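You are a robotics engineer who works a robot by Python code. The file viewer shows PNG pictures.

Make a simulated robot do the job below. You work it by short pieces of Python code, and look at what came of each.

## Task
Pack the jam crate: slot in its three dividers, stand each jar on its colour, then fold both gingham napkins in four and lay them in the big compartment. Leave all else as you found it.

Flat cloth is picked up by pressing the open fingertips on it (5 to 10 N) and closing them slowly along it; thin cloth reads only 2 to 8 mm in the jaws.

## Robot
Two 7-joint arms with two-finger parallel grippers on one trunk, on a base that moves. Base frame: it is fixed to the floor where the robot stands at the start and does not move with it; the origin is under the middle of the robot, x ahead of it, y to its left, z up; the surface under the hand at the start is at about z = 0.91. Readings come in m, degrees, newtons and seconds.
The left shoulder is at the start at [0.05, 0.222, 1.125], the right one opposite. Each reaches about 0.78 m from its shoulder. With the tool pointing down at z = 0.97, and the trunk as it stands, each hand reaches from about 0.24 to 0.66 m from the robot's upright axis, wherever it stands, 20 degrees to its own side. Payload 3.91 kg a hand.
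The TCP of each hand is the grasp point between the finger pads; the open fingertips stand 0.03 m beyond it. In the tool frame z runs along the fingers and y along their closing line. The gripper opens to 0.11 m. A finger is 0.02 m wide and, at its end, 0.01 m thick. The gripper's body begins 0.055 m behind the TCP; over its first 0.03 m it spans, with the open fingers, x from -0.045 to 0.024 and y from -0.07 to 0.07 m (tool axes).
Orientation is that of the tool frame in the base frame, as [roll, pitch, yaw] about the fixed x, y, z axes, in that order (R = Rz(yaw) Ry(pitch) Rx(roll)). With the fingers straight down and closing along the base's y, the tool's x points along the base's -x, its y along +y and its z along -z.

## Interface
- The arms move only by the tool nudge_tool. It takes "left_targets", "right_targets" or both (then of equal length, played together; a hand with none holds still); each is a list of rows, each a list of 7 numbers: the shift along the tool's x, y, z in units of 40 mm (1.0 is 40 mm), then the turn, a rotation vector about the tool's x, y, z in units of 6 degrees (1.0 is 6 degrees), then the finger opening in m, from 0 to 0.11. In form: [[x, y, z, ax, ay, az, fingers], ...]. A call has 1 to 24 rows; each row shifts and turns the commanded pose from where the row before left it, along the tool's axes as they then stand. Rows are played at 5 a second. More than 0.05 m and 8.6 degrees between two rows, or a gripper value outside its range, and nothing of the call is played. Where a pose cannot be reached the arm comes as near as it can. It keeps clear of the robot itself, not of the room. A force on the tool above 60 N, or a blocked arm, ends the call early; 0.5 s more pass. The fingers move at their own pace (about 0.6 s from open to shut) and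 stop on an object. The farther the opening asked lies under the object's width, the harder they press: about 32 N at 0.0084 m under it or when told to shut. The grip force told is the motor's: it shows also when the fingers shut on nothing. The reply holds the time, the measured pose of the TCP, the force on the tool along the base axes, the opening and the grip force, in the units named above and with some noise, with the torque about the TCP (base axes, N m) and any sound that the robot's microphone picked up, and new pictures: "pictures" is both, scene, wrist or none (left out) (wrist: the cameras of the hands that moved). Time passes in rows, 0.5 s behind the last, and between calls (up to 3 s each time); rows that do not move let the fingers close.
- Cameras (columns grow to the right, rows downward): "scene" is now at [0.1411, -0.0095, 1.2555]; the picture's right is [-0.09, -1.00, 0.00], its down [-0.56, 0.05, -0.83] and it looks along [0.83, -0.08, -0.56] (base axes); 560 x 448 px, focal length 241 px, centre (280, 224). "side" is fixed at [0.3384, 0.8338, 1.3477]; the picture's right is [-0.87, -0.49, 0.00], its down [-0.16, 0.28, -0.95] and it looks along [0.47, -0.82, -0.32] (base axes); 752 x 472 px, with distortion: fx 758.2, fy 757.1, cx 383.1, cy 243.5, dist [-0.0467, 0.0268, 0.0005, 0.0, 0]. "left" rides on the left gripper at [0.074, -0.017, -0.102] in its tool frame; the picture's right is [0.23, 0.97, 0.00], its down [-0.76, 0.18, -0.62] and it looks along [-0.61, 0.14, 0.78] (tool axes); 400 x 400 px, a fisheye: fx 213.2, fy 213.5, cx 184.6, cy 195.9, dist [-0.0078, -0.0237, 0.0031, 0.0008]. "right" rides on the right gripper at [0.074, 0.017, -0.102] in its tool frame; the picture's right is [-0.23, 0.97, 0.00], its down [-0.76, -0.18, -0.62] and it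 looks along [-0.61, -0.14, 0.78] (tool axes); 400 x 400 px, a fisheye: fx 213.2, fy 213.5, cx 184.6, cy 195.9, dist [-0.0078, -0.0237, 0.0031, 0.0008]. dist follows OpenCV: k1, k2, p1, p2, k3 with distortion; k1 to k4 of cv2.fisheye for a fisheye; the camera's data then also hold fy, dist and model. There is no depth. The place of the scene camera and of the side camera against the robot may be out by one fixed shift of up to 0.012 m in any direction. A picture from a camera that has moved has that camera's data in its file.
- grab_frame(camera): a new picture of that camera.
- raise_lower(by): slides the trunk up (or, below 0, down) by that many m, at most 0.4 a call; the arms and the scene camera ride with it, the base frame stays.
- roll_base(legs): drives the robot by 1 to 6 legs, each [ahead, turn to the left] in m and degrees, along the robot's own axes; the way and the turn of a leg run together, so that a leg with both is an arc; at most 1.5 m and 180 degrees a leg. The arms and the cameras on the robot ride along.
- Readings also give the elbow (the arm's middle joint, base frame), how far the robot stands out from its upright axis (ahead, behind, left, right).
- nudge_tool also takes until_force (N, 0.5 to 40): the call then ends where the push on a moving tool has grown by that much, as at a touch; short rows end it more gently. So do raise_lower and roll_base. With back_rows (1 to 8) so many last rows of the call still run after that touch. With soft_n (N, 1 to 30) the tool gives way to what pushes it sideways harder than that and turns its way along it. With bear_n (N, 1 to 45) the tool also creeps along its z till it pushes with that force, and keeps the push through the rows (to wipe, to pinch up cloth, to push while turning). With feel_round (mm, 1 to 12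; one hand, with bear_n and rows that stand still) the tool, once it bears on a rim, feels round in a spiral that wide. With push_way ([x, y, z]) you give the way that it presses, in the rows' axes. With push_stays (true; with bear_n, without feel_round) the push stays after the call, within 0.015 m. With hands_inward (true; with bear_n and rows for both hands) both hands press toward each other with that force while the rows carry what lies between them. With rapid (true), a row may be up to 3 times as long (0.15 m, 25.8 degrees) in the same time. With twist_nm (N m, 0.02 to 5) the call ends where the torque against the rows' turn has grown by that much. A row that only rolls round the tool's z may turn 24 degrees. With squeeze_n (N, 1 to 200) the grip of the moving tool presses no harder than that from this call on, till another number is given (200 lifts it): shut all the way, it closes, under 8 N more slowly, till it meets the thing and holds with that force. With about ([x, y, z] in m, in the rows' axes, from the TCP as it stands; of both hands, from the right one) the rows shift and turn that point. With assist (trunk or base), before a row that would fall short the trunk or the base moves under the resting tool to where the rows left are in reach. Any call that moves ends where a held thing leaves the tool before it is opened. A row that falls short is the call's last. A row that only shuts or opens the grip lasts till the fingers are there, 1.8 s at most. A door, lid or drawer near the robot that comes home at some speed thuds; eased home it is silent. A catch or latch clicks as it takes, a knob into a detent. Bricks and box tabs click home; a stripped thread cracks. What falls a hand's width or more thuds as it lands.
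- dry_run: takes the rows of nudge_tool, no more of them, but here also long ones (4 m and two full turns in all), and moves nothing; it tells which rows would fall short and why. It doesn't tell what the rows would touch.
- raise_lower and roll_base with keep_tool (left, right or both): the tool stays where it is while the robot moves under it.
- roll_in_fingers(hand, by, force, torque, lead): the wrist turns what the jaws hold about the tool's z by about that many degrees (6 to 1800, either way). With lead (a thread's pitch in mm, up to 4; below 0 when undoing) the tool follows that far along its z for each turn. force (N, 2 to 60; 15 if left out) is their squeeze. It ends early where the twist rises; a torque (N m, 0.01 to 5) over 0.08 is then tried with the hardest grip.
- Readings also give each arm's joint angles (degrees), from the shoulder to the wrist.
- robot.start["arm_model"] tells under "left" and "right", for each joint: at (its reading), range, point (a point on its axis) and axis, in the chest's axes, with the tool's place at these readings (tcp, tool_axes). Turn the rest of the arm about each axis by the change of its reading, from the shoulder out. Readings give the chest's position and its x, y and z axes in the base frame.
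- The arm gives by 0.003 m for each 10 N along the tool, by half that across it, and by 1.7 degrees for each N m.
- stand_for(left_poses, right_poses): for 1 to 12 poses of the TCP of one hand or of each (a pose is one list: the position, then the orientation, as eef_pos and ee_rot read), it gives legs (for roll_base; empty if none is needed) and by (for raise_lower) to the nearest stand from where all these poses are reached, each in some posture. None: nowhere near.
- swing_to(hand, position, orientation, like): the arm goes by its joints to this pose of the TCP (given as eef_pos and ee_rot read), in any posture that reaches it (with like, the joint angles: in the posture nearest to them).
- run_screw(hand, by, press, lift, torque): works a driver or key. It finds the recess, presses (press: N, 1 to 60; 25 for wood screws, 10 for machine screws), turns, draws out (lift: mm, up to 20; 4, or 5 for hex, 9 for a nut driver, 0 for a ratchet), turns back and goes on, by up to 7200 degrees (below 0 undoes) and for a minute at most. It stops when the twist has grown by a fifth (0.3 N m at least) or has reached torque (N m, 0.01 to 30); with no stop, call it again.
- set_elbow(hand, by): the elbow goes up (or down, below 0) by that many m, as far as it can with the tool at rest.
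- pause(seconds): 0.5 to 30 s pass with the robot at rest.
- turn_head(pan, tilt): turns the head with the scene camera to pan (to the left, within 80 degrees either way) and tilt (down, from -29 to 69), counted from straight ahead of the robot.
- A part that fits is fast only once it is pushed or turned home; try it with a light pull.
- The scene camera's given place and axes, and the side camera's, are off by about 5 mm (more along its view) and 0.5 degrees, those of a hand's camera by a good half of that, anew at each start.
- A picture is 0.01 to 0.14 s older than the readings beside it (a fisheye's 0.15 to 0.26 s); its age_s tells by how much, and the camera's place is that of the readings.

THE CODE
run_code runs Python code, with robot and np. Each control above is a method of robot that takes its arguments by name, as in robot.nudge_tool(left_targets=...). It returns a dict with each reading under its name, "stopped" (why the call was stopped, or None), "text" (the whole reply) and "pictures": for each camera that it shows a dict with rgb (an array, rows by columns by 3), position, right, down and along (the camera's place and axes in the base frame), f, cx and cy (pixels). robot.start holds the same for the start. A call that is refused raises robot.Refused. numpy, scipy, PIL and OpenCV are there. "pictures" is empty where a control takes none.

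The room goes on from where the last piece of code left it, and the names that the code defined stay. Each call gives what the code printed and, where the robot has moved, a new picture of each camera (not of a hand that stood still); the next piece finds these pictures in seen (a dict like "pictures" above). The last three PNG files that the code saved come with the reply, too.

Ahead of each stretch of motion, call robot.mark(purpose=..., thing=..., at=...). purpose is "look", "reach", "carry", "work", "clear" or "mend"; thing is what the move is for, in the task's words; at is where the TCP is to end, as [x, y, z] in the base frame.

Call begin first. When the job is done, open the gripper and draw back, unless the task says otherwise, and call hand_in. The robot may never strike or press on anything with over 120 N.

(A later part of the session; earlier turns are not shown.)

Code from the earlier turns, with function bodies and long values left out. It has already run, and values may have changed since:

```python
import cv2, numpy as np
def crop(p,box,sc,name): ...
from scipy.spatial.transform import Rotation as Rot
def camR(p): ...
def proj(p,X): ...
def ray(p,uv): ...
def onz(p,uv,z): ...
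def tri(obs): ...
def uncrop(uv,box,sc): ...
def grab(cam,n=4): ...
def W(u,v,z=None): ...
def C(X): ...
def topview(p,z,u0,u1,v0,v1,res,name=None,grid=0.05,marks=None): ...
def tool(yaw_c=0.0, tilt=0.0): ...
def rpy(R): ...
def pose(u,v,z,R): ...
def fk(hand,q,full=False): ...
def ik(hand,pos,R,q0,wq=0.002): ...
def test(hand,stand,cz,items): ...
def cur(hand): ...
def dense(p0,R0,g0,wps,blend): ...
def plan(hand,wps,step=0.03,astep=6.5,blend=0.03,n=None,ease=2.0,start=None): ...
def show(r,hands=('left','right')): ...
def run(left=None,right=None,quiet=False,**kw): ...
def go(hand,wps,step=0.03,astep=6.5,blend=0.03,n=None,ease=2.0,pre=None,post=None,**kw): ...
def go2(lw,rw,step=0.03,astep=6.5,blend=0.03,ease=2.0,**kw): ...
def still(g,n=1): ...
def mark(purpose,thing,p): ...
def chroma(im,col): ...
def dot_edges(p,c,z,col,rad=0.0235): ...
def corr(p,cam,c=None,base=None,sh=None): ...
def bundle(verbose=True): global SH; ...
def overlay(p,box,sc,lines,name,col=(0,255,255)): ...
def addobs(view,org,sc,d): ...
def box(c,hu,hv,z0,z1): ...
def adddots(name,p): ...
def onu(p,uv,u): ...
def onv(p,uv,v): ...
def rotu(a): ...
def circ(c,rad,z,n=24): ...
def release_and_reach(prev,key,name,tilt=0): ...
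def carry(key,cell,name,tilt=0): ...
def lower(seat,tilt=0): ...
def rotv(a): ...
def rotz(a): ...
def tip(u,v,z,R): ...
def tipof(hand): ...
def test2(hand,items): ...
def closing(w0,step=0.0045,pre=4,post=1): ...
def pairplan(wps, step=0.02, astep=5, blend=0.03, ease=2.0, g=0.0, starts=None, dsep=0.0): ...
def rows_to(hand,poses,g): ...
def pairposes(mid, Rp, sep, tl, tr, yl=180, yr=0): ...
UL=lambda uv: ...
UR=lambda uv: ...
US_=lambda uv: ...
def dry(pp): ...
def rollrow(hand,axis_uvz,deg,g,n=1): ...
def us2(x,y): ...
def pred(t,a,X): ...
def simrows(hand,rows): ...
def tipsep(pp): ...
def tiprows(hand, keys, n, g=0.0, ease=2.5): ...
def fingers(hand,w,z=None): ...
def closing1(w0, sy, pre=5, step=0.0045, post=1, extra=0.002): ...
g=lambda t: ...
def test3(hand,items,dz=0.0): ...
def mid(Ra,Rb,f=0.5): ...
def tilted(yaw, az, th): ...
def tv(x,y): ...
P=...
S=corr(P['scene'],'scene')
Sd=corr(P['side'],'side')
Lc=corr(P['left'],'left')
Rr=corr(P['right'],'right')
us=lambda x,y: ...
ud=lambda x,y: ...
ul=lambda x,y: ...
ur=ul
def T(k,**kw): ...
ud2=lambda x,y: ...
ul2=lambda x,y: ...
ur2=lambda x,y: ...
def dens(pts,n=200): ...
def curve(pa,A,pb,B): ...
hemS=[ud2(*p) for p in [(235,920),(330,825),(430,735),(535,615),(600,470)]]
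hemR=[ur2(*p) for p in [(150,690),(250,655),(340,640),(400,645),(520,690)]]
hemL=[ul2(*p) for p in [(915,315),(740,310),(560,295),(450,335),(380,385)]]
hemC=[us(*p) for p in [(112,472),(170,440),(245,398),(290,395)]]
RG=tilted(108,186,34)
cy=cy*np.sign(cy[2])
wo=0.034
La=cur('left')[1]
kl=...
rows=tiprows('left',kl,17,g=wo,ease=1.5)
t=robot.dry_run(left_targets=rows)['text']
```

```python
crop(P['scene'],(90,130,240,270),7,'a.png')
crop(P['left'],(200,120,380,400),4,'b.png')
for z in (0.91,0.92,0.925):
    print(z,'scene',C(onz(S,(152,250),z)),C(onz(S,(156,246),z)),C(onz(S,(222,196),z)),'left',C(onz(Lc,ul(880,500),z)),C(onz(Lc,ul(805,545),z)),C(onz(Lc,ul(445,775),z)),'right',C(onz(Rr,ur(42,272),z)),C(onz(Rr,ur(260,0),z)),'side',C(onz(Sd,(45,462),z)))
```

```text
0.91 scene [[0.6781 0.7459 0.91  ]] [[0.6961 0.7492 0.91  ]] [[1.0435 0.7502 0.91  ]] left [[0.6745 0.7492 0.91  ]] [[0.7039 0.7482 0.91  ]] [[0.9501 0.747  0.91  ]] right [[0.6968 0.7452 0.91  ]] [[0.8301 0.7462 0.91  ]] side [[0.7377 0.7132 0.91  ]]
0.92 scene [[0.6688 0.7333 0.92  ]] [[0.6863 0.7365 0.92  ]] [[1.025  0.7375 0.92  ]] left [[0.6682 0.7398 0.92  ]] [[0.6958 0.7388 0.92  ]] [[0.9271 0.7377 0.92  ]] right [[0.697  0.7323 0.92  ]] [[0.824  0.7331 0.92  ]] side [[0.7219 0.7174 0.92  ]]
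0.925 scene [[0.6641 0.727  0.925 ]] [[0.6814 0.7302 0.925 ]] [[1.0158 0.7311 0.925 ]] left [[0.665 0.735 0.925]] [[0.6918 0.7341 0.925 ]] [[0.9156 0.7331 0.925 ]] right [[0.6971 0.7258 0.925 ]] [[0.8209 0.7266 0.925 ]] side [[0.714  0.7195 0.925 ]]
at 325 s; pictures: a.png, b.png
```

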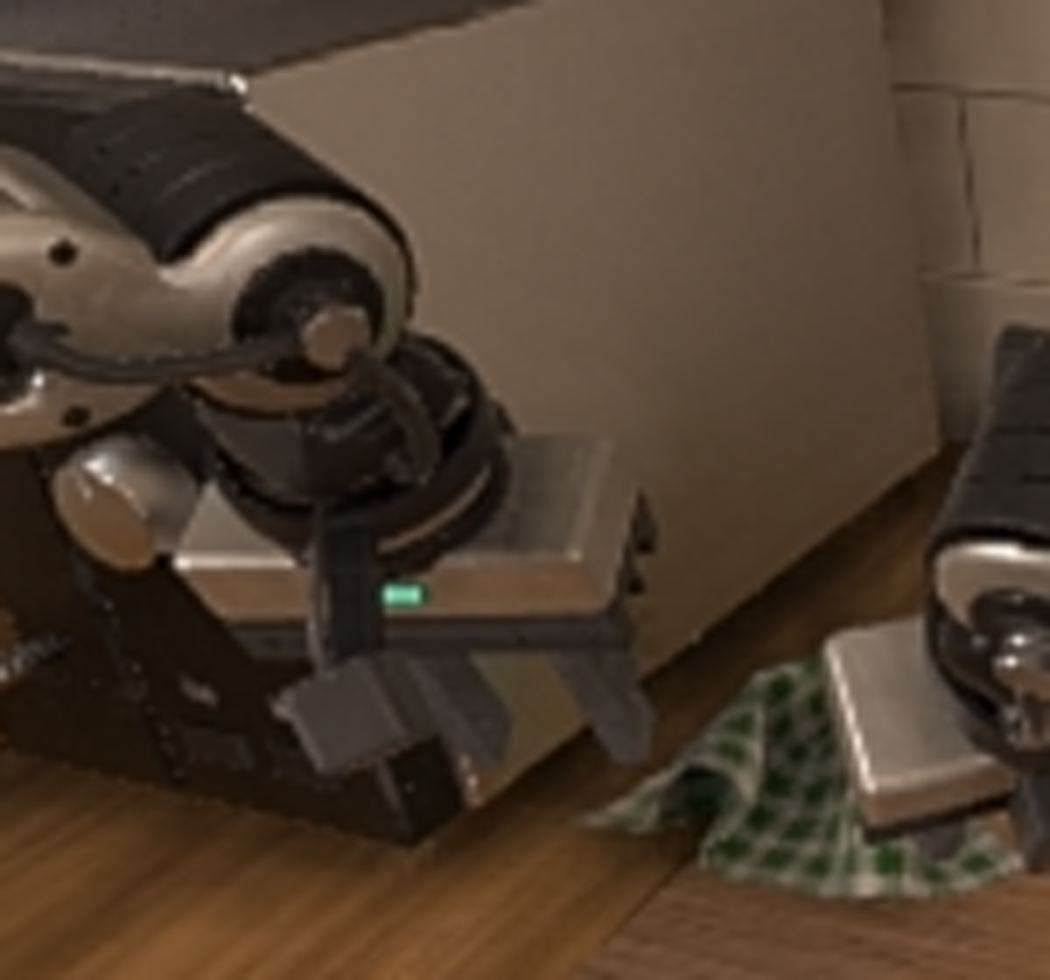

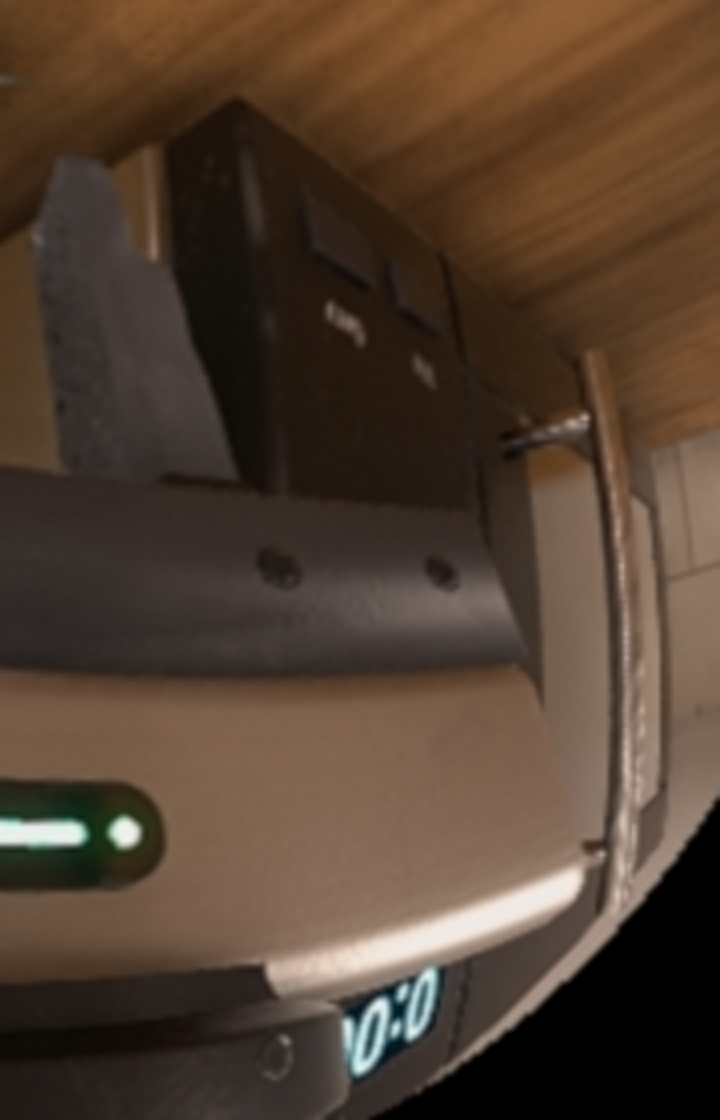

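```python
RG=tilted(96,192,33); cy=C(RG[:,1]); cy=cy*np.sign(cy[2]); print(cy,C(RG[:,2]))
def bodypts(p,R):
    pts=[(x,y,z) for x in (-0.028,0.028) for y in (-0.075,0.075) for z in (-0.055,-0.115)]+[(-0.05,y,z) for y in (-0.022,0.022) for z in (-0.055,-0.115)]
    return np.array([C(p+R@np.array(q)) for q in pts])
F=np.array([0.705,0.678,0.921]); wo=0.034
kl=[(0.65,tuple(np.array([0.648,0.665,0.958])+cy*wo/2),mid(La,RG,0.9)),(0.85,tuple(np.array([0.662,0.672,0.94])+cy*wo/2),RG),(1,tuple(np.array([0.68,0.676,0.924])+cy*wo/2),RG)]
rows=tiprows('left',kl,16,g=wo,ease=1.5)
def mwgap(p,R):
    b=bodypts(p,R); return np.min(np.hypot(np.maximum(0.66-b[:,0],0),np.maximum(0.727-b[:,1],0)))
print(np.round([mwgap(p,R) for p,R in simrows('left',rows)],3), mwgap(tip(*(F+cy*wo/2),RG),RG))
t=robot.dry_run(left_targets=rows)['text']; print(t)
if t.startswith('every'):
    mark('reach','green napkin',tip(*F,RG))
    r=run(left=rows)
    P={c:grab(c,5) for c in ['scene','right','left','side']}
    print(tipof('left'))
    crop(P['left'],(70,60,290,230),5,'a.png')
    crop(P['right'],(10,20,170,150),7,'b.png')
    crop(P['side'],(30,340,200,472),6,'c.png')
```

```text
[0.8376 0.0712 0.5417] [ 0.5327  0.1132 -0.8387]
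[0.025 0.037 0.033 0.03  0.031 0.036 0.038 0.033 0.03  0.031 0.031 0.027 0.021 0.015 0.009 0.008] 0.006298713762147745
every row is in reach
left uvz [0.6786 0.6742 0.9589] rot [-32.2   6.1  93.8] F [-1.6 -1.6 -0.2] T [ 0.27 -0.18  0.07] w 0.0338 gf 0.1 q [  91.   42. -107.   71.  -99.   45.  -68.]
  >> left joints allow a turn about the tool's z of: [100.0, -240.0]
  t 328.7 chest z 1.1936
[0.6945 0.6774 0.9337]
at 329 s; pictures: scene, left, side, a.png, b.png, c.png
```

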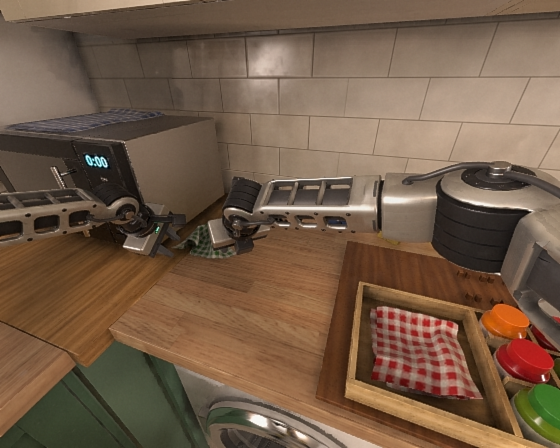

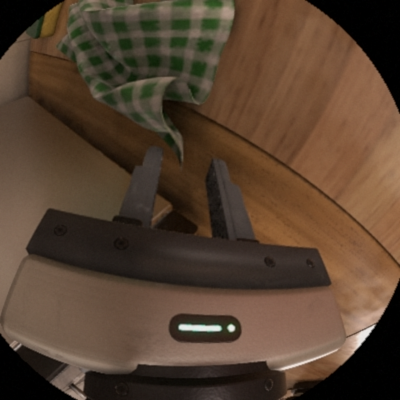

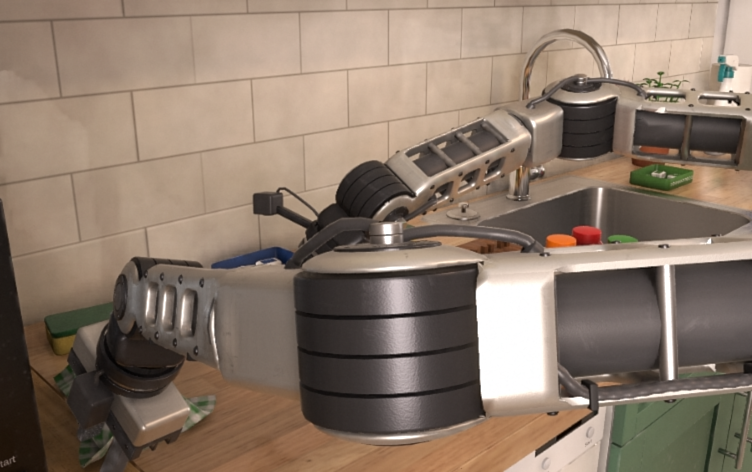

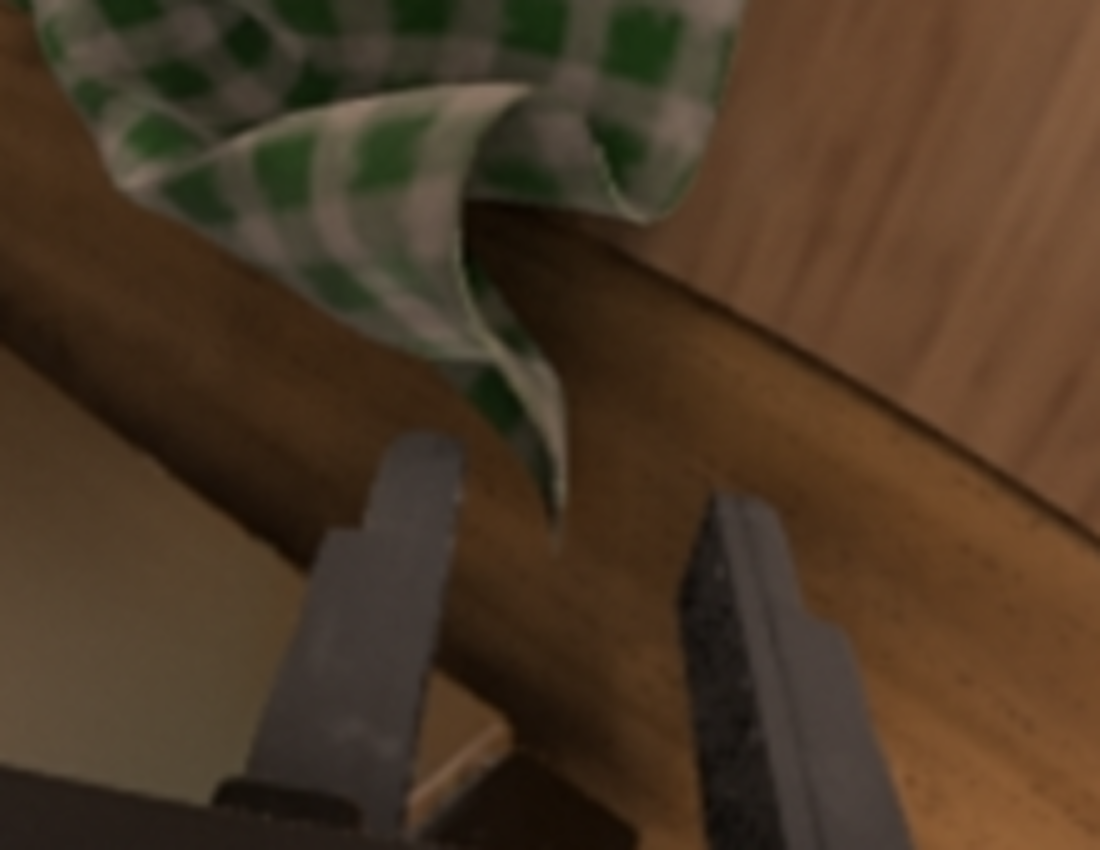

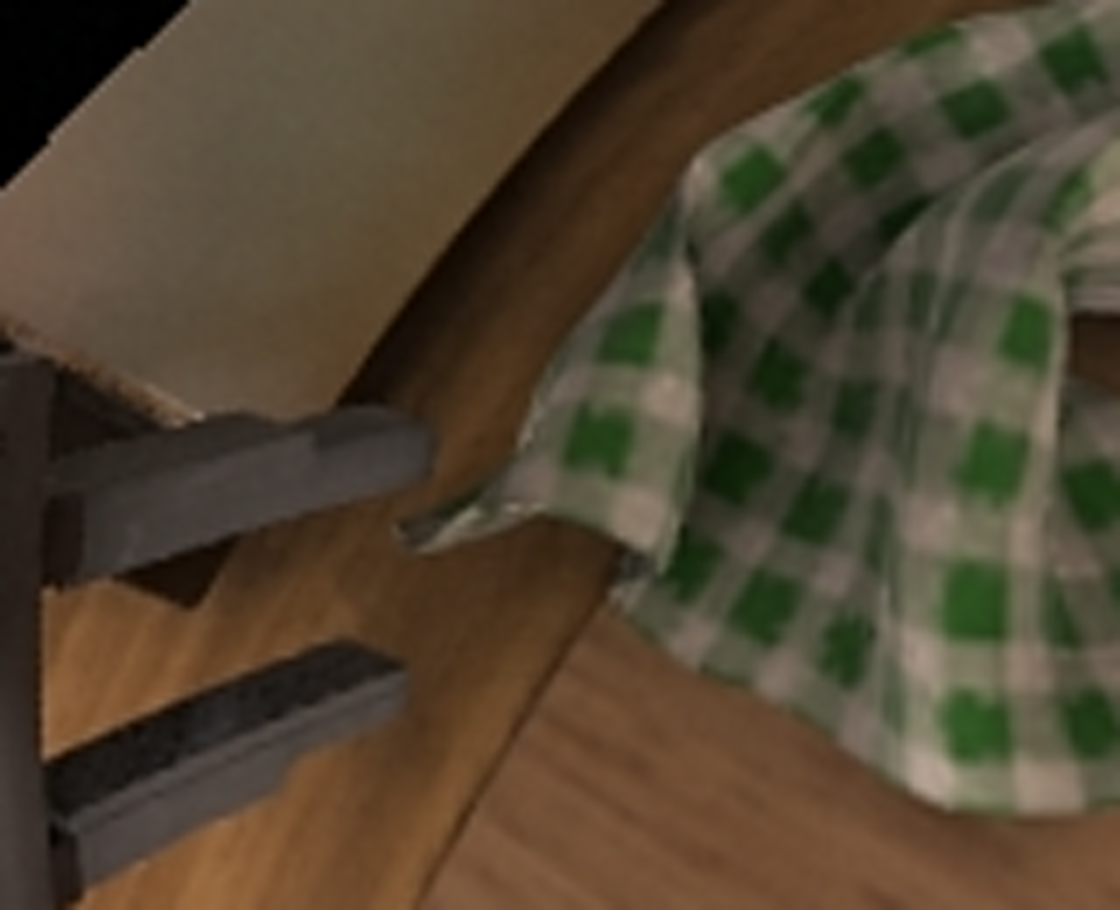

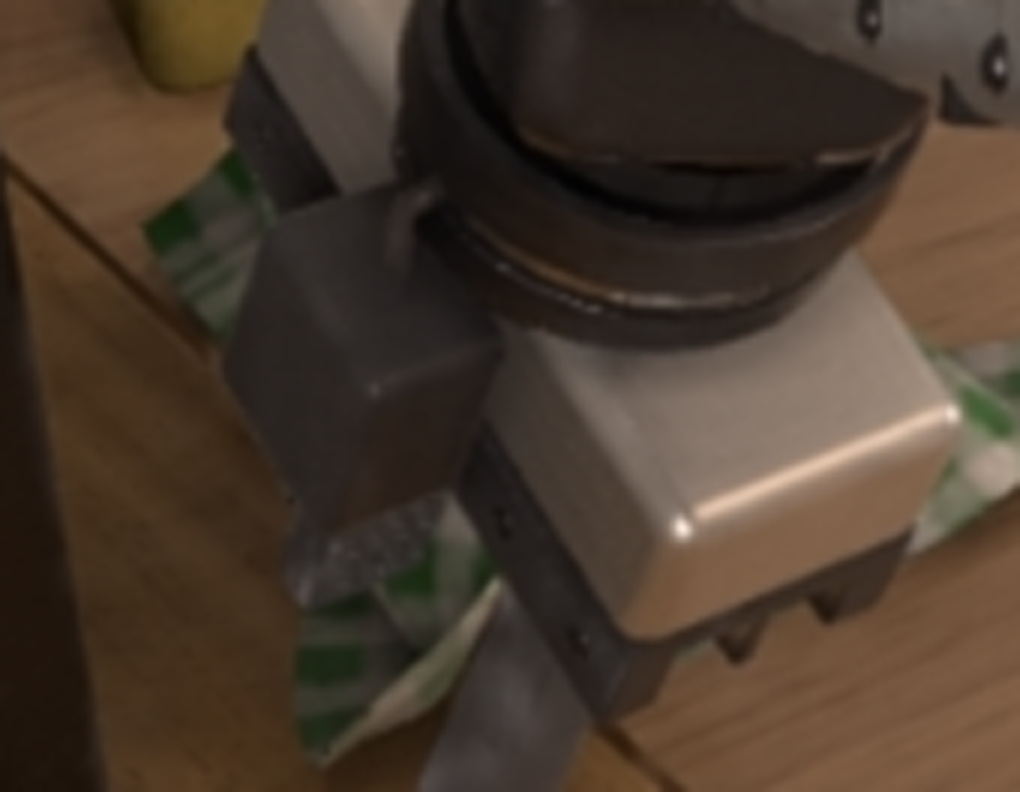

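```python
L2=corr(P['left'],'left'); R2=corr(P['right'],'right'); Sd2=corr(P['side'],'side')
u2=lambda x,y: uncrop((x,y),(70,60,290,230),5)
pL,RL_=cur('left'); tp=pL+RL_[:,2]*0.03
X,e=tri([(L2,u2(558,550)),(Lc,ul2(915,315))]); print('corner LL',C(X),e,RL_.T@(X-tp))
X,e=tri([(L2,u2(558,550)),(R2,uncrop((400,530),(10,20,170,150),7)),(Lc,ul2(915,315))]); print('corner LLR',C(X),e,RL_.T@(X-tp))
hem2=[u2(*p) for p in [(555,500),(545,450),(520,395),(490,345),(465,280)]]
for nm,pb,Bc in (('left',Lc,hemL),('side',Sd,hemS),('scene',S,hemC)):
    print(nm)
    for e,X in curve(L2,hem2,pb,Bc): print('  ',X,round(e,1),np.round(RL_.T@(W(*X)-tp),4))
print('belly',C(onz(L2,u2(565,395),0.913)),C(onz(Lc,ul2(580,230),0.913)))
```

```text
corner LL [0.6973 0.689  0.9271] [array([ 0.4, -0.3]), array([0.1, 0.3])] [-0.0108  0.0004  0.0082]
corner LLR [0.7    0.6915 0.9219] [array([ 0.4, -2.3]), array([-1.3, -0.9]), array([ 0.5, -1. ])] [-0.0126  0.0008  0.0144]
left
   [0.6987 0.6782 0.9319] 0.0 [-0.0002 -0.0027  0.0038]
   [0.7021 0.6707 0.9334] 0.0 [ 0.0076 -0.0058  0.0035]
   [0.713  0.6704 0.925 ] 0.0 [ 0.0096 -0.0105  0.0164]
   [0.7288 0.6738 0.911 ] 0.0 [ 0.0088 -0.0164  0.0368]
   [0.7329 0.6625 0.9181] 2.8 [ 0.0201 -0.023   0.0319]
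side
   [0.7055 0.6906 0.9123] 6.3 [-0.0106  0.0014  0.0252]
   [0.7136 0.6877 0.9064] 4.4 [-0.0064 -0.002   0.0341]
   [0.7246 0.6845 0.8997] 5.8 [-0.0017 -0.0074  0.0453]
   [0.7362 0.6816 0.8931] 8.8 [ 0.0029 -0.0135  0.0567]
   [0.7514 0.677  0.8834] 9.4 [ 0.0098 -0.0208  0.0724]
scene
   [0.7013 0.6826 0.926 ] 0.0 [-0.0039 -0.0019  0.0106]
   [0.7013 0.6695 0.9351] 0.0 [ 0.0086 -0.006   0.0016]
   [0.7047 0.6604 0.9407] 0.1 [ 0.0176 -0.0113 -0.0024]
   [0.709  0.6538 0.9446] 0.0 [ 0.0245 -0.0165 -0.004 ]
   [0.7136 0.646  0.947 ] 0.2 [ 0.0325 -0.0212 -0.0045]
belly [[0.7116 0.6734 0.913 ]] [[0.7195 0.6677 0.913 ]]
at 329 s; pictures: none, as the robot has not moved
```

```python
F=np.array([0.708,0.6775,0.9205])
seq=[((0.689,0.6765,0.9225),0.03),((0.698,0.677,0.9215),0.025),((0.705,0.6775,0.921),0.019),(tuple(F),0.013),(tuple(F),0.0),(tuple(F),0.0)]
p,R=cur('left'); rows=[]
for k,(q,w) in enumerate(seq):
    we=w if k!=4 else 0.005
    pn=tip(*(np.array(q)+cy*we/2),RG)
    rows.append([float(a) for a in np.r_[R.T@(pn-p)/0.04,np.degrees(Rot.from_matrix(R.T@RG).as_rotvec())/6,w]]); p,R=pn,RG
mark('reach','green napkin',tip(*F,RG))
r=run(left=rows+still(0.0,1))
P={c:grab(c,4) for c in ['scene','right','left','side']}
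print(tipof('left'))
crop(P['left'],(70,60,290,230),5,'a.png')
crop(P['right'],(10,20,230,150),5,'b.png')
```

```text
left uvz [0.6921 0.6734 0.9456] rot [-32.6   6.2  94.6] F [ 2.4 -0.2  0.7] T [0.19 0.29 0.11] w 0.0016 gf 32.0 q [  89.   38. -107.   66.  -99.   43.  -68.]
  >> left joints allow a turn about the tool's z of: [100.0, -240.0]
  t 330.1 chest z 1.1936
[0.7082 0.6769 0.9205]
at 330 s; pictures: scene, left, side, a.png, b.png
```

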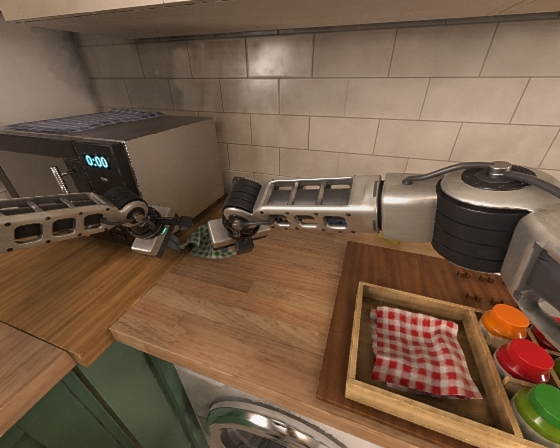

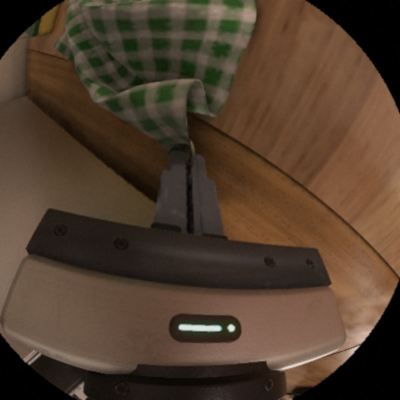

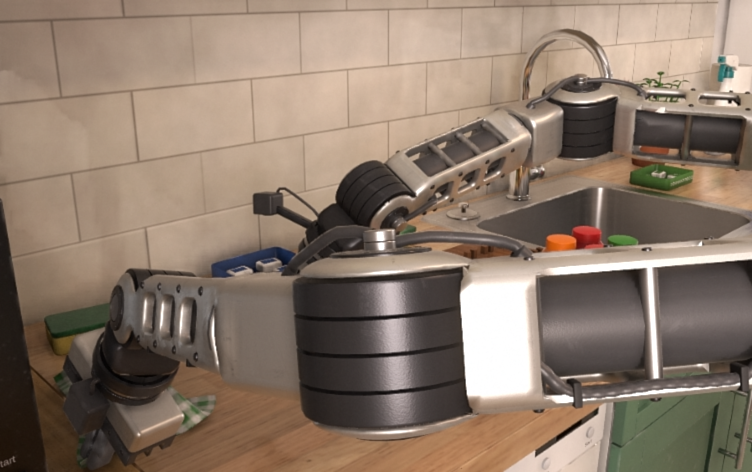

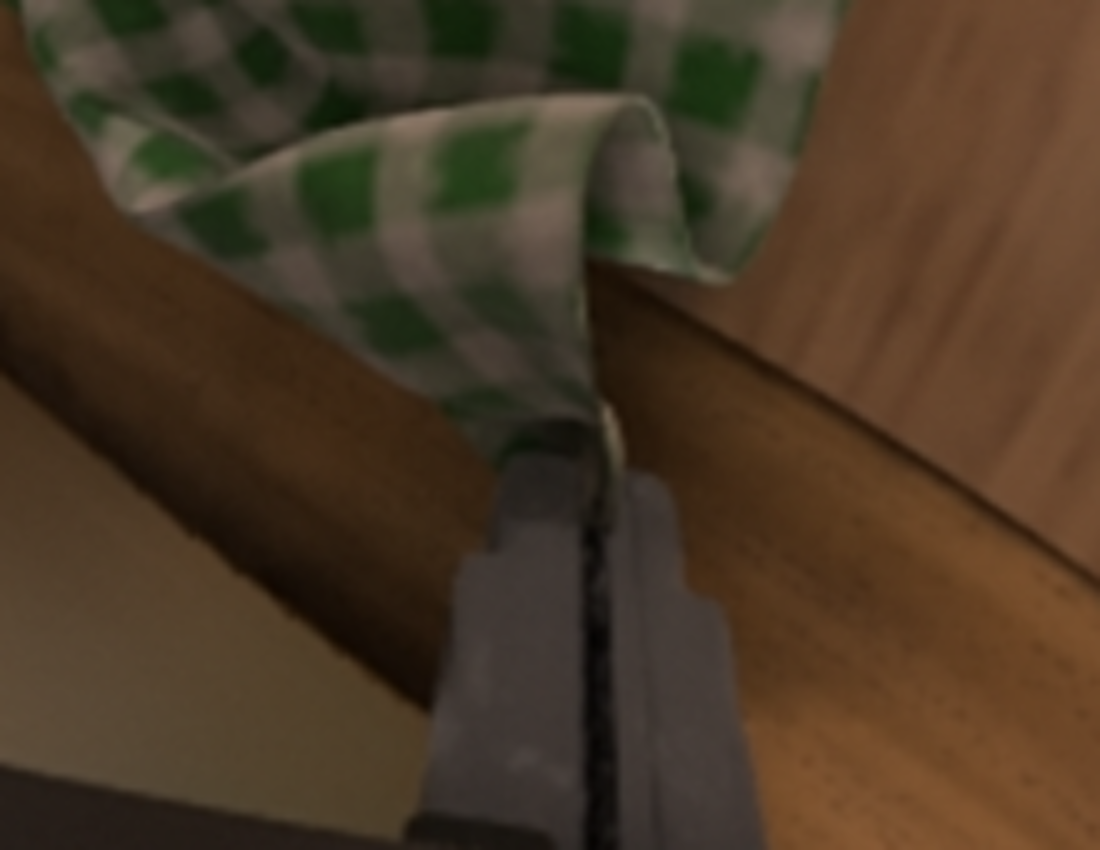

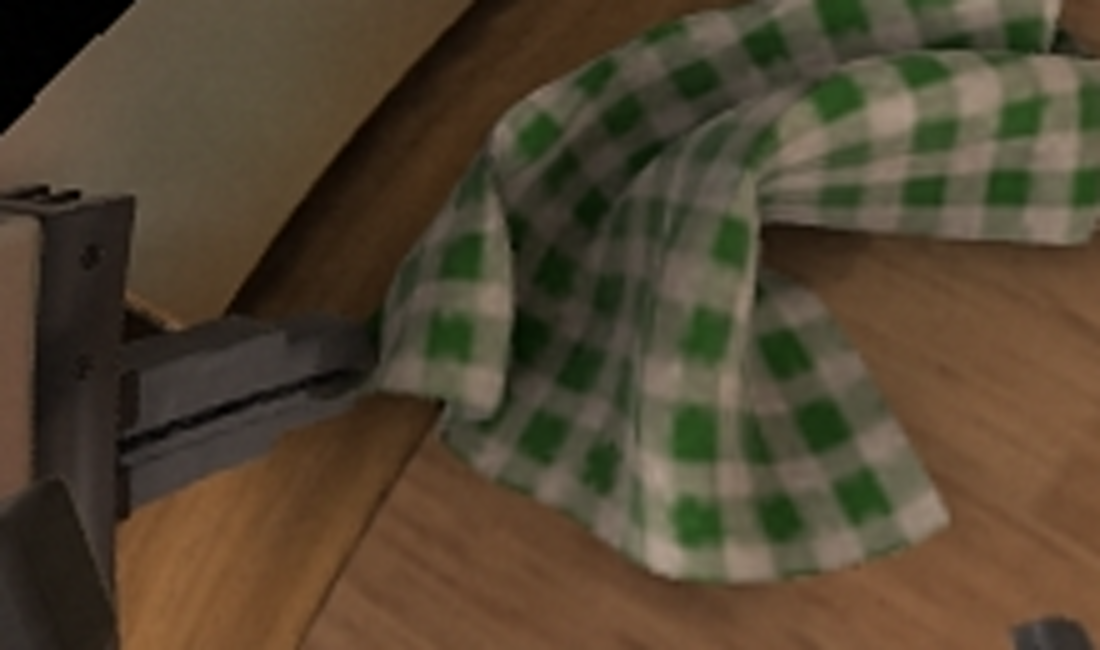

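```python
RL1=tilted(96,172,35); RR1=tilted(-132,228,44)
kl=[(1,(0.672,0.668,0.962),RL1)]; kr=[(1,(0.733,0.550,0.937),RR1)]
n=8
pp=dict(left=tiprows('left',kl,n,g=0.0,ease=2),right=tiprows('right',kr,n,g=0.031,ease=2))
print(np.round([mwgap(p,R) for p,R in simrows('left',pp['left'])],3)); t=dry(pp); print(t)
def camgap(pp):
    out=[]
    for (p,R),(q,Q) in zip(simrows('left',pp['left']),simrows('right',pp['right'])):
        c=p+R@np.array([0.085,-0.02,-0.118]); d=Q.T@(c-q)
        out.append(np.linalg.norm(np.maximum(np.abs(d-np.array([0,0,-0.09]))-np.array([0.03,0.075,0.035]),0)))
    return np.round(out,3)
print(camgap(pp))
```

```text
[0.008 0.007 0.006 0.005 0.01  0.014 0.014 0.015]
every row is in reach
[0.048 0.044 0.046 0.051 0.058 0.065 0.071 0.073]
at 330 s; pictures: scene, side
```

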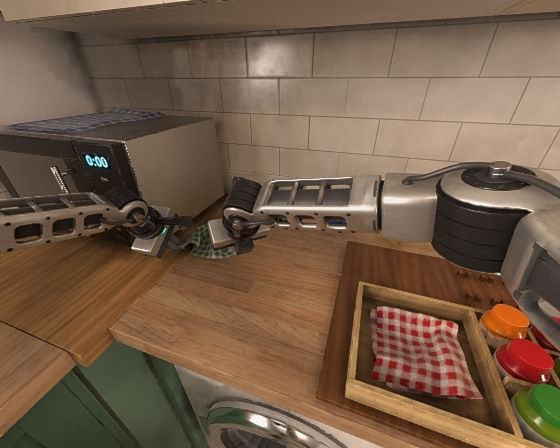

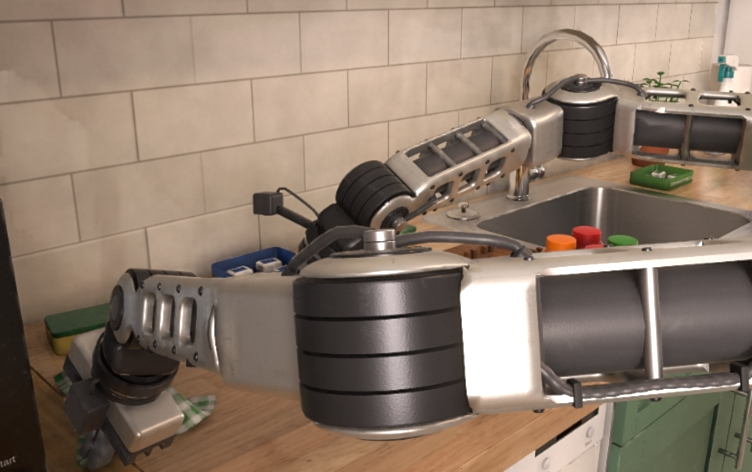

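```python
RL1=tilted(96,182,34)
kl=[(1,(0.688,0.666,0.95),RL1)]; kr=[(1,(0.733,0.550,0.937),RR1)]
pp=dict(left=tiprows('left',kl,7,g=0.0,ease=2),right=tiprows('right',kr,7,g=0.031,ease=2))
print(np.round([mwgap(p,R) for p,R in simrows('left',pp['left'])],3),camgap(pp)); t=dry(pp); print(t)
if t.startswith('every'):
    mark('reach','green napkin',tip(0.737,0.555,0.918,RR1))
    r=run(**pp)
    P={c:grab(c,5) for c in ['scene','right','left','side']}
    print(tipof('left'),tipof('right'))
    topview(corr(P['right'],'right'),0.9115,0.68,0.80,0.49,0.62,0.00017,'a.png',grid=0.01,marks=fingers('right',0.031))
    crop(P['right'],(70,40,290,210),5,'b.png')
    crop(P['left'],(40,0,300,200),4,'c.png')
```

```text
[0.009 0.009 0.01  0.01  0.011 0.012 0.012] [0.048 0.041 0.038 0.04  0.043 0.046 0.047]
every row is in reach
left uvz [0.6714 0.6662 0.9747] rot [-32.1  12.   92.6] F [ 0.3  0.4 -2. ] T [ 0.07 -0.05 -0.05] w 0.0016 gf 32.0 q [  91.   45. -104.   74.  -94.   44.  -71.]
right uvz [0.7187 0.5342 0.9581] rot [  16.2   41.6 -126.1] F [-0.4 -1.2 -0.8] T [ 0.04 -0.08  0.06] w 0.0311 gf 0.1 q [  84.  -10. -104.   44. -114.   40.   43.]
  >> left joints allow a turn about the tool's z of: [100.0, -240.0]
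  >> right joints allow a turn about the tool's z of: [150.0, -220.0]
  t 331.8 chest z 1.1936
[0.6882 0.6668 0.9499] [0.7327 0.5497 0.9366]
at 332 s; pictures: scene, right, left, side, a.png, b.png, c.png
```

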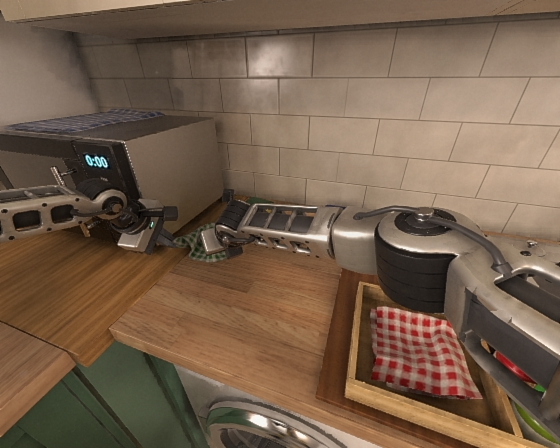

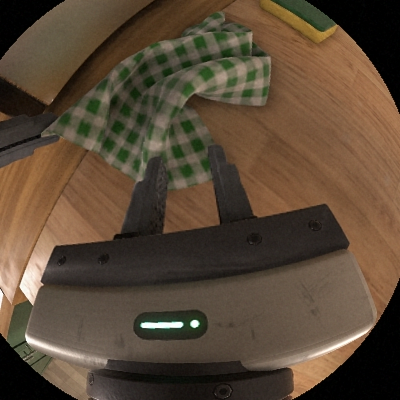

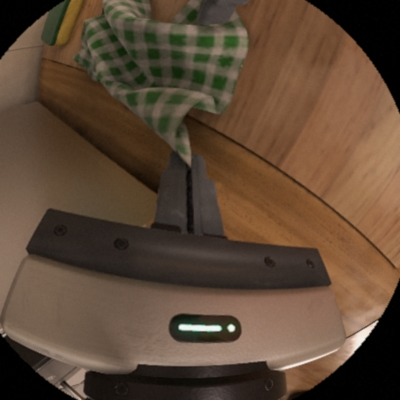

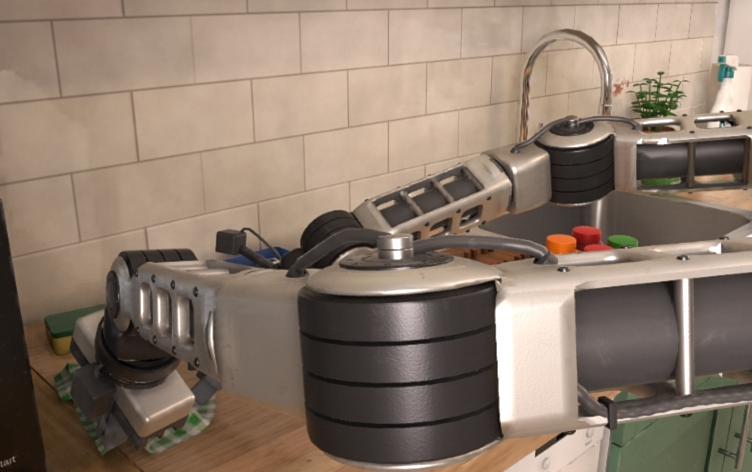

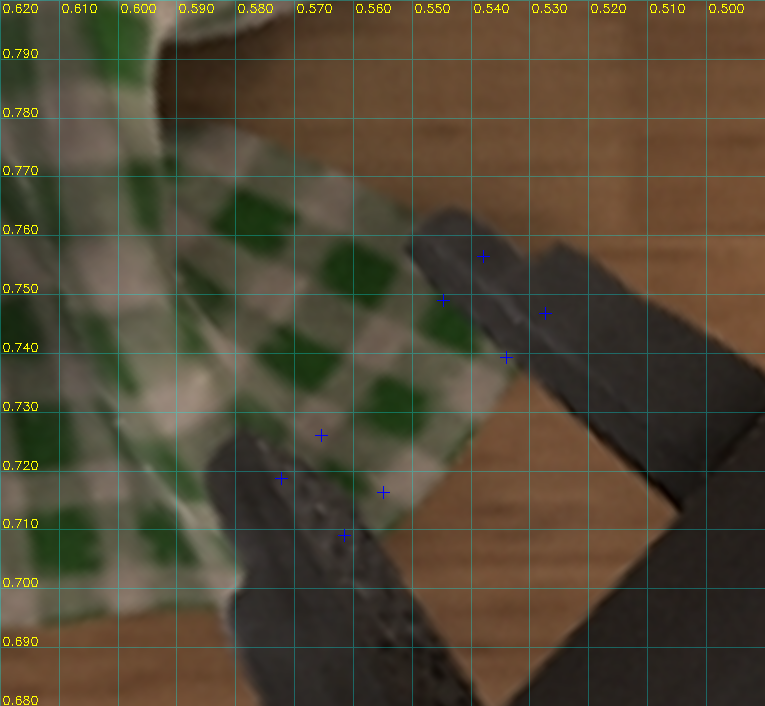

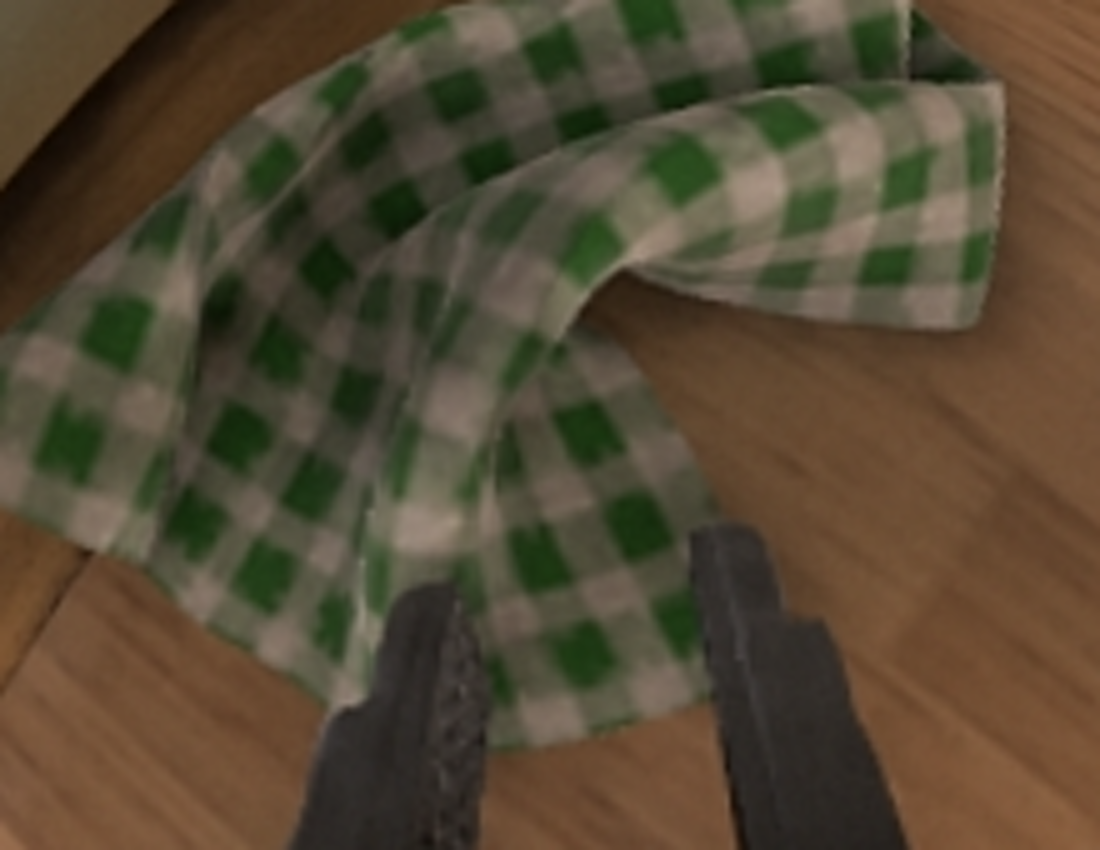

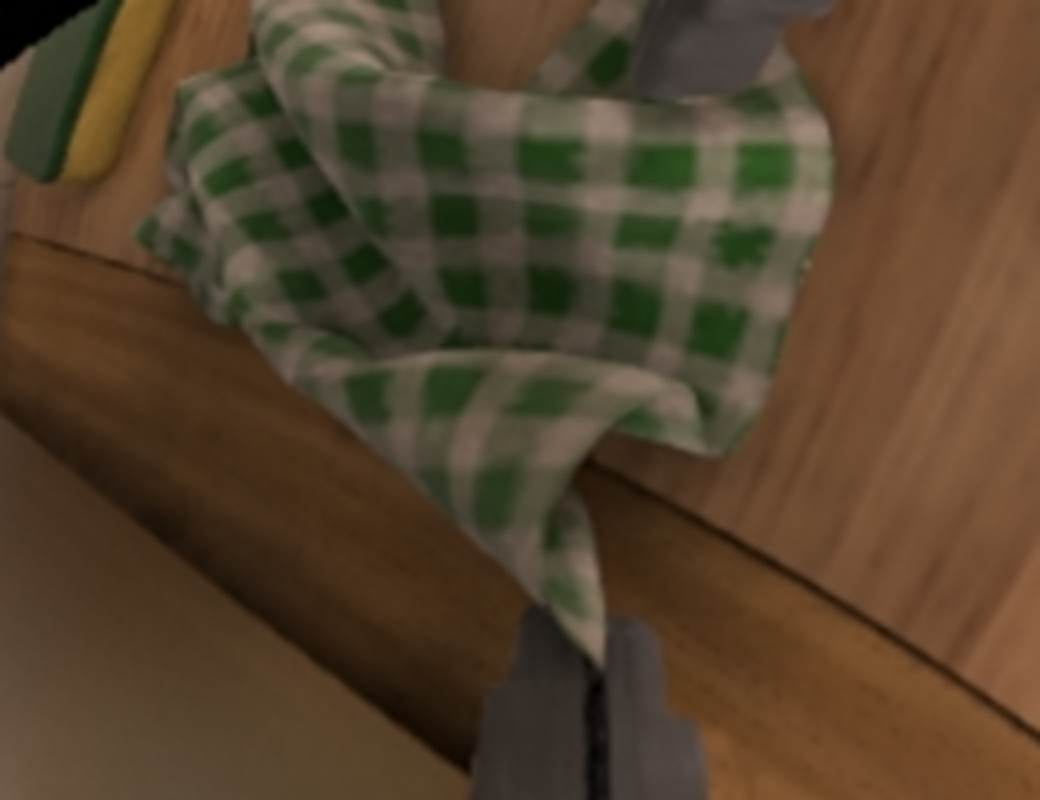

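```python
rows=tiprows('right',[(1,(0.7342,0.5542,0.921),RR1)],2,g=0.031,ease=0.5)
r=run(right=rows,quiet=True)
pw=[float(-np.sin(np.radians(44))),0.0,float(np.cos(np.radians(44)))]
print(C(cur('right')[1]@np.array(pw)),'slope',np.degrees(np.arcsin(cur('right')[1][2,1])))
mark('work','green napkin',cur('right')[0])
r=run(right=closing(0.031,pre=5),bear_n=8,push_way=pw)
P={c:grab(c,4) for c in ['right','left']}
print(tipof('left'),tipof('right'))
crop(P['right'],(70,40,290,210),5,'b.png')
crop(P['left'],(40,0,300,200),4,'c.png')
```

```text
[ 0.0023  0.0026 -1.    ] slope -4.770832022195275e-15
right uvz [0.7213 0.5391 0.9395] rot [  16.4   42.1 -125.3] F [-0.1 -0.   8. ] T [ 0.21 -0.16 -0.15] w 0.0016 gf 32.0 q [  81.  -13. -104.   38. -114.   37.   40.]
  >> right joints allow a turn about the tool's z of: [140.0, -210.0]
  t 336.5 chest z 1.1936
[0.6873 0.6657 0.9505] [0.7352 0.5549 0.9181]
at 337 s; pictures: scene, right, side, b.png, c.png
```

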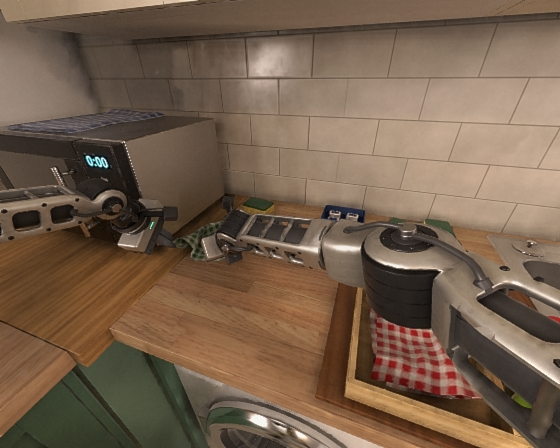

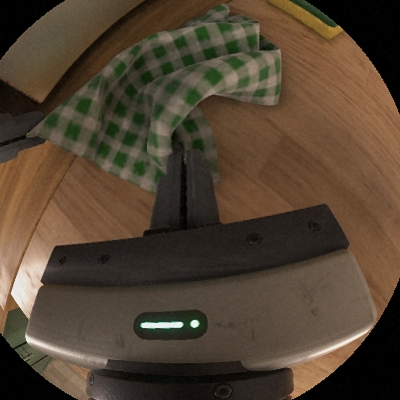

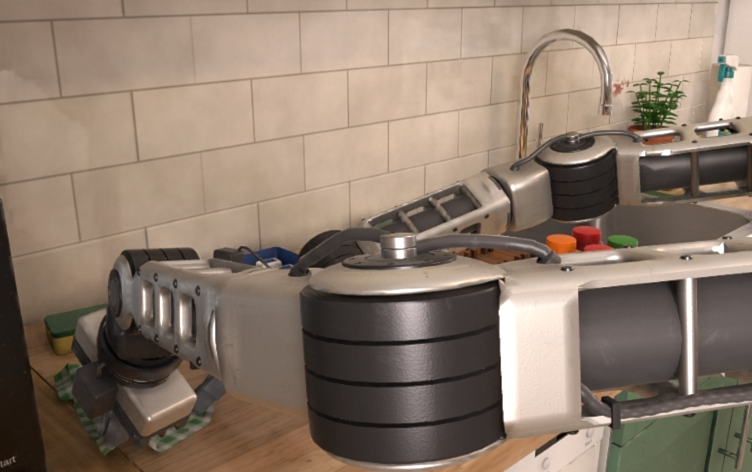

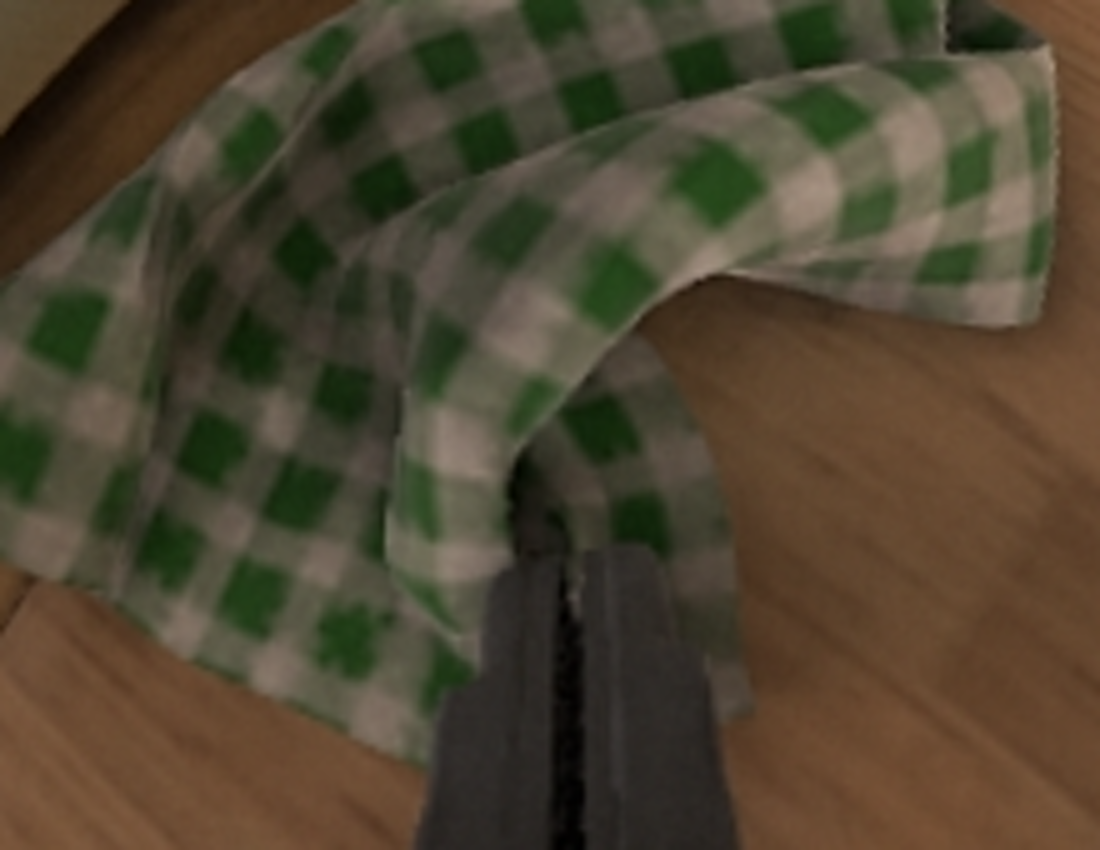

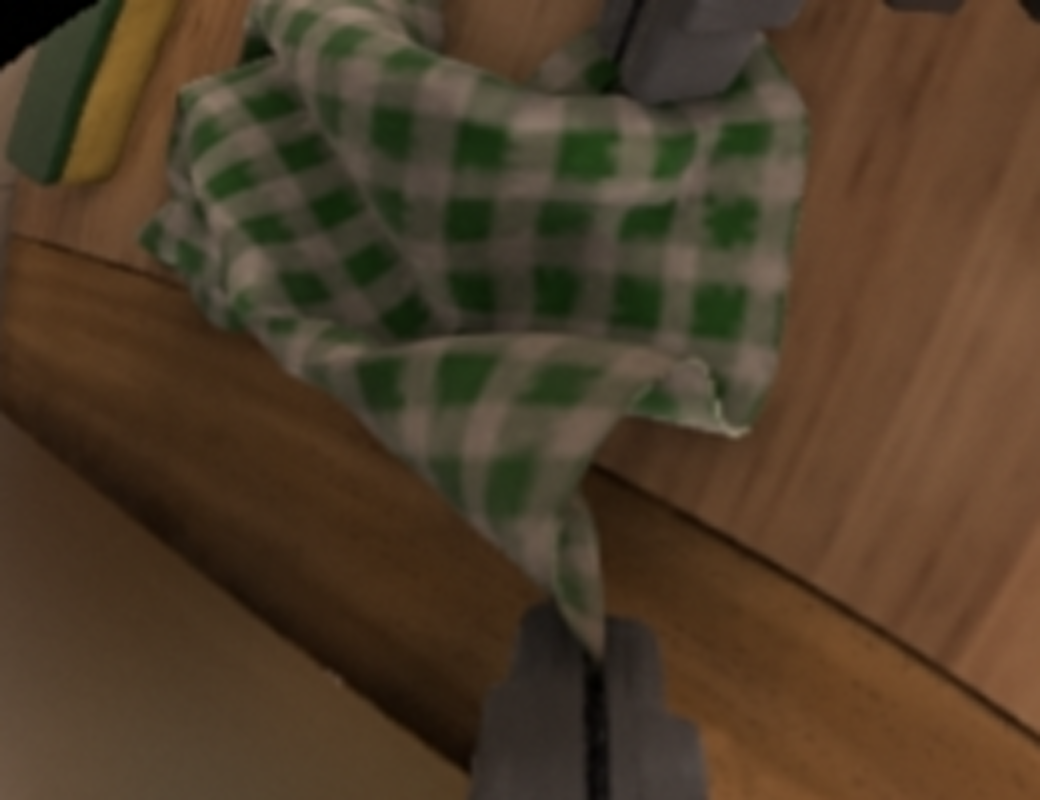

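```python
RLh=rotv(-10)@rotu(3)@tool(180); RRh=rotv(-6)@rotu(22)@tool(-90)
La=cur('left')[1]; Ra=cur('right')[1]
kl=[(0.12,(0.668,0.655,0.985),mid(La,RLh,0.08)),(0.4,(0.60,0.60,1.085),mid(La,RLh,0.38)),(0.72,(0.53,0.46,1.195),mid(La,RLh,0.78)),(1,(0.505,0.34,1.22),RLh)]
kr=[(0.12,(0.728,0.53,0.965),mid(Ra,RRh,0.1)),(0.4,(0.712,0.455,1.07),mid(Ra,RRh,0.45)),(0.72,(0.714,0.385,1.188),mid(Ra,RRh,0.85)),(1,(0.716,0.335,1.22),RRh)]
n=24
pp=dict(left=tiprows('left',kl,n,ease=3.5),right=tiprows('right',kr,n,ease=3.5))
print(tipsep(pp),camgap(pp),np.round([mwgap(p,R) for p,R in simrows('left',pp['left'])],3)); t=dry(pp); print(t)
if t.startswith('every'):
    mark('work','green napkin',tip(*kr[-1][1],RRh))
    r=run(**pp)
    P={c:grab(c,3) for c in ['scene','side','right','left']}
    print(tipof('left'),tipof('right'))
    crop(P['scene'],(170,80,370,350),4,'a.png')
    crop(P['side'],(290,40,540,430),2.6,'b.png')
```

```text
[0.126 0.128 0.132 0.139 0.146 0.154 0.162 0.17  0.178 0.184 0.189 0.191 0.192 0.194 0.195 0.198 0.2   0.202 0.205 0.207 0.209 0.21  0.211 0.211] [0.057 0.058 0.06  0.064 0.069 0.077 0.084 0.092 0.098 0.104 0.107 0.107 0.105 0.102 0.099 0.097 0.095 0.092 0.089 0.086 0.084 0.082 0.08  0.08 ] [0.014 0.017 0.024 0.032 0.034 0.039 0.048 0.061 0.076 0.093 0.113 0.135 0.161 0.186 0.208 0.228 0.247 0.267 0.286 0.305 0.324 0.337 0.345 0.347]
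every row is in reach
left uvz [0.5008 0.3394 1.2489] rot [   0.    10.3 -179.8] F [ 2.1  2.1 -0.6] T [-0.2  -0.01 -0.13] w 0.0016 gf 32.5 q [133.  19. -92.  97. -58.  94.  59.]
right uvz [0.7129 0.3266 1.2441] rot [ 12.2  18.6 -87.4] F [-2.6 -1.9  1.2] T [ 0.09  0.03 -0.1 ] w 0.0016 gf 32.5 q [113.  18. -83.  60. -73.  91. -25.]
  >> left joints allow a turn about the tool's z of: [240.0, -140.0]
  >> right joints allow a turn about the tool's z of: [200.0, -140.0]
  t 341.7 chest z 1.1937
[0.5059 0.341  1.2194] [0.7156 0.3376 1.2163]
at 344 s; pictures: scene, right, left, side, a.png, b.png
```

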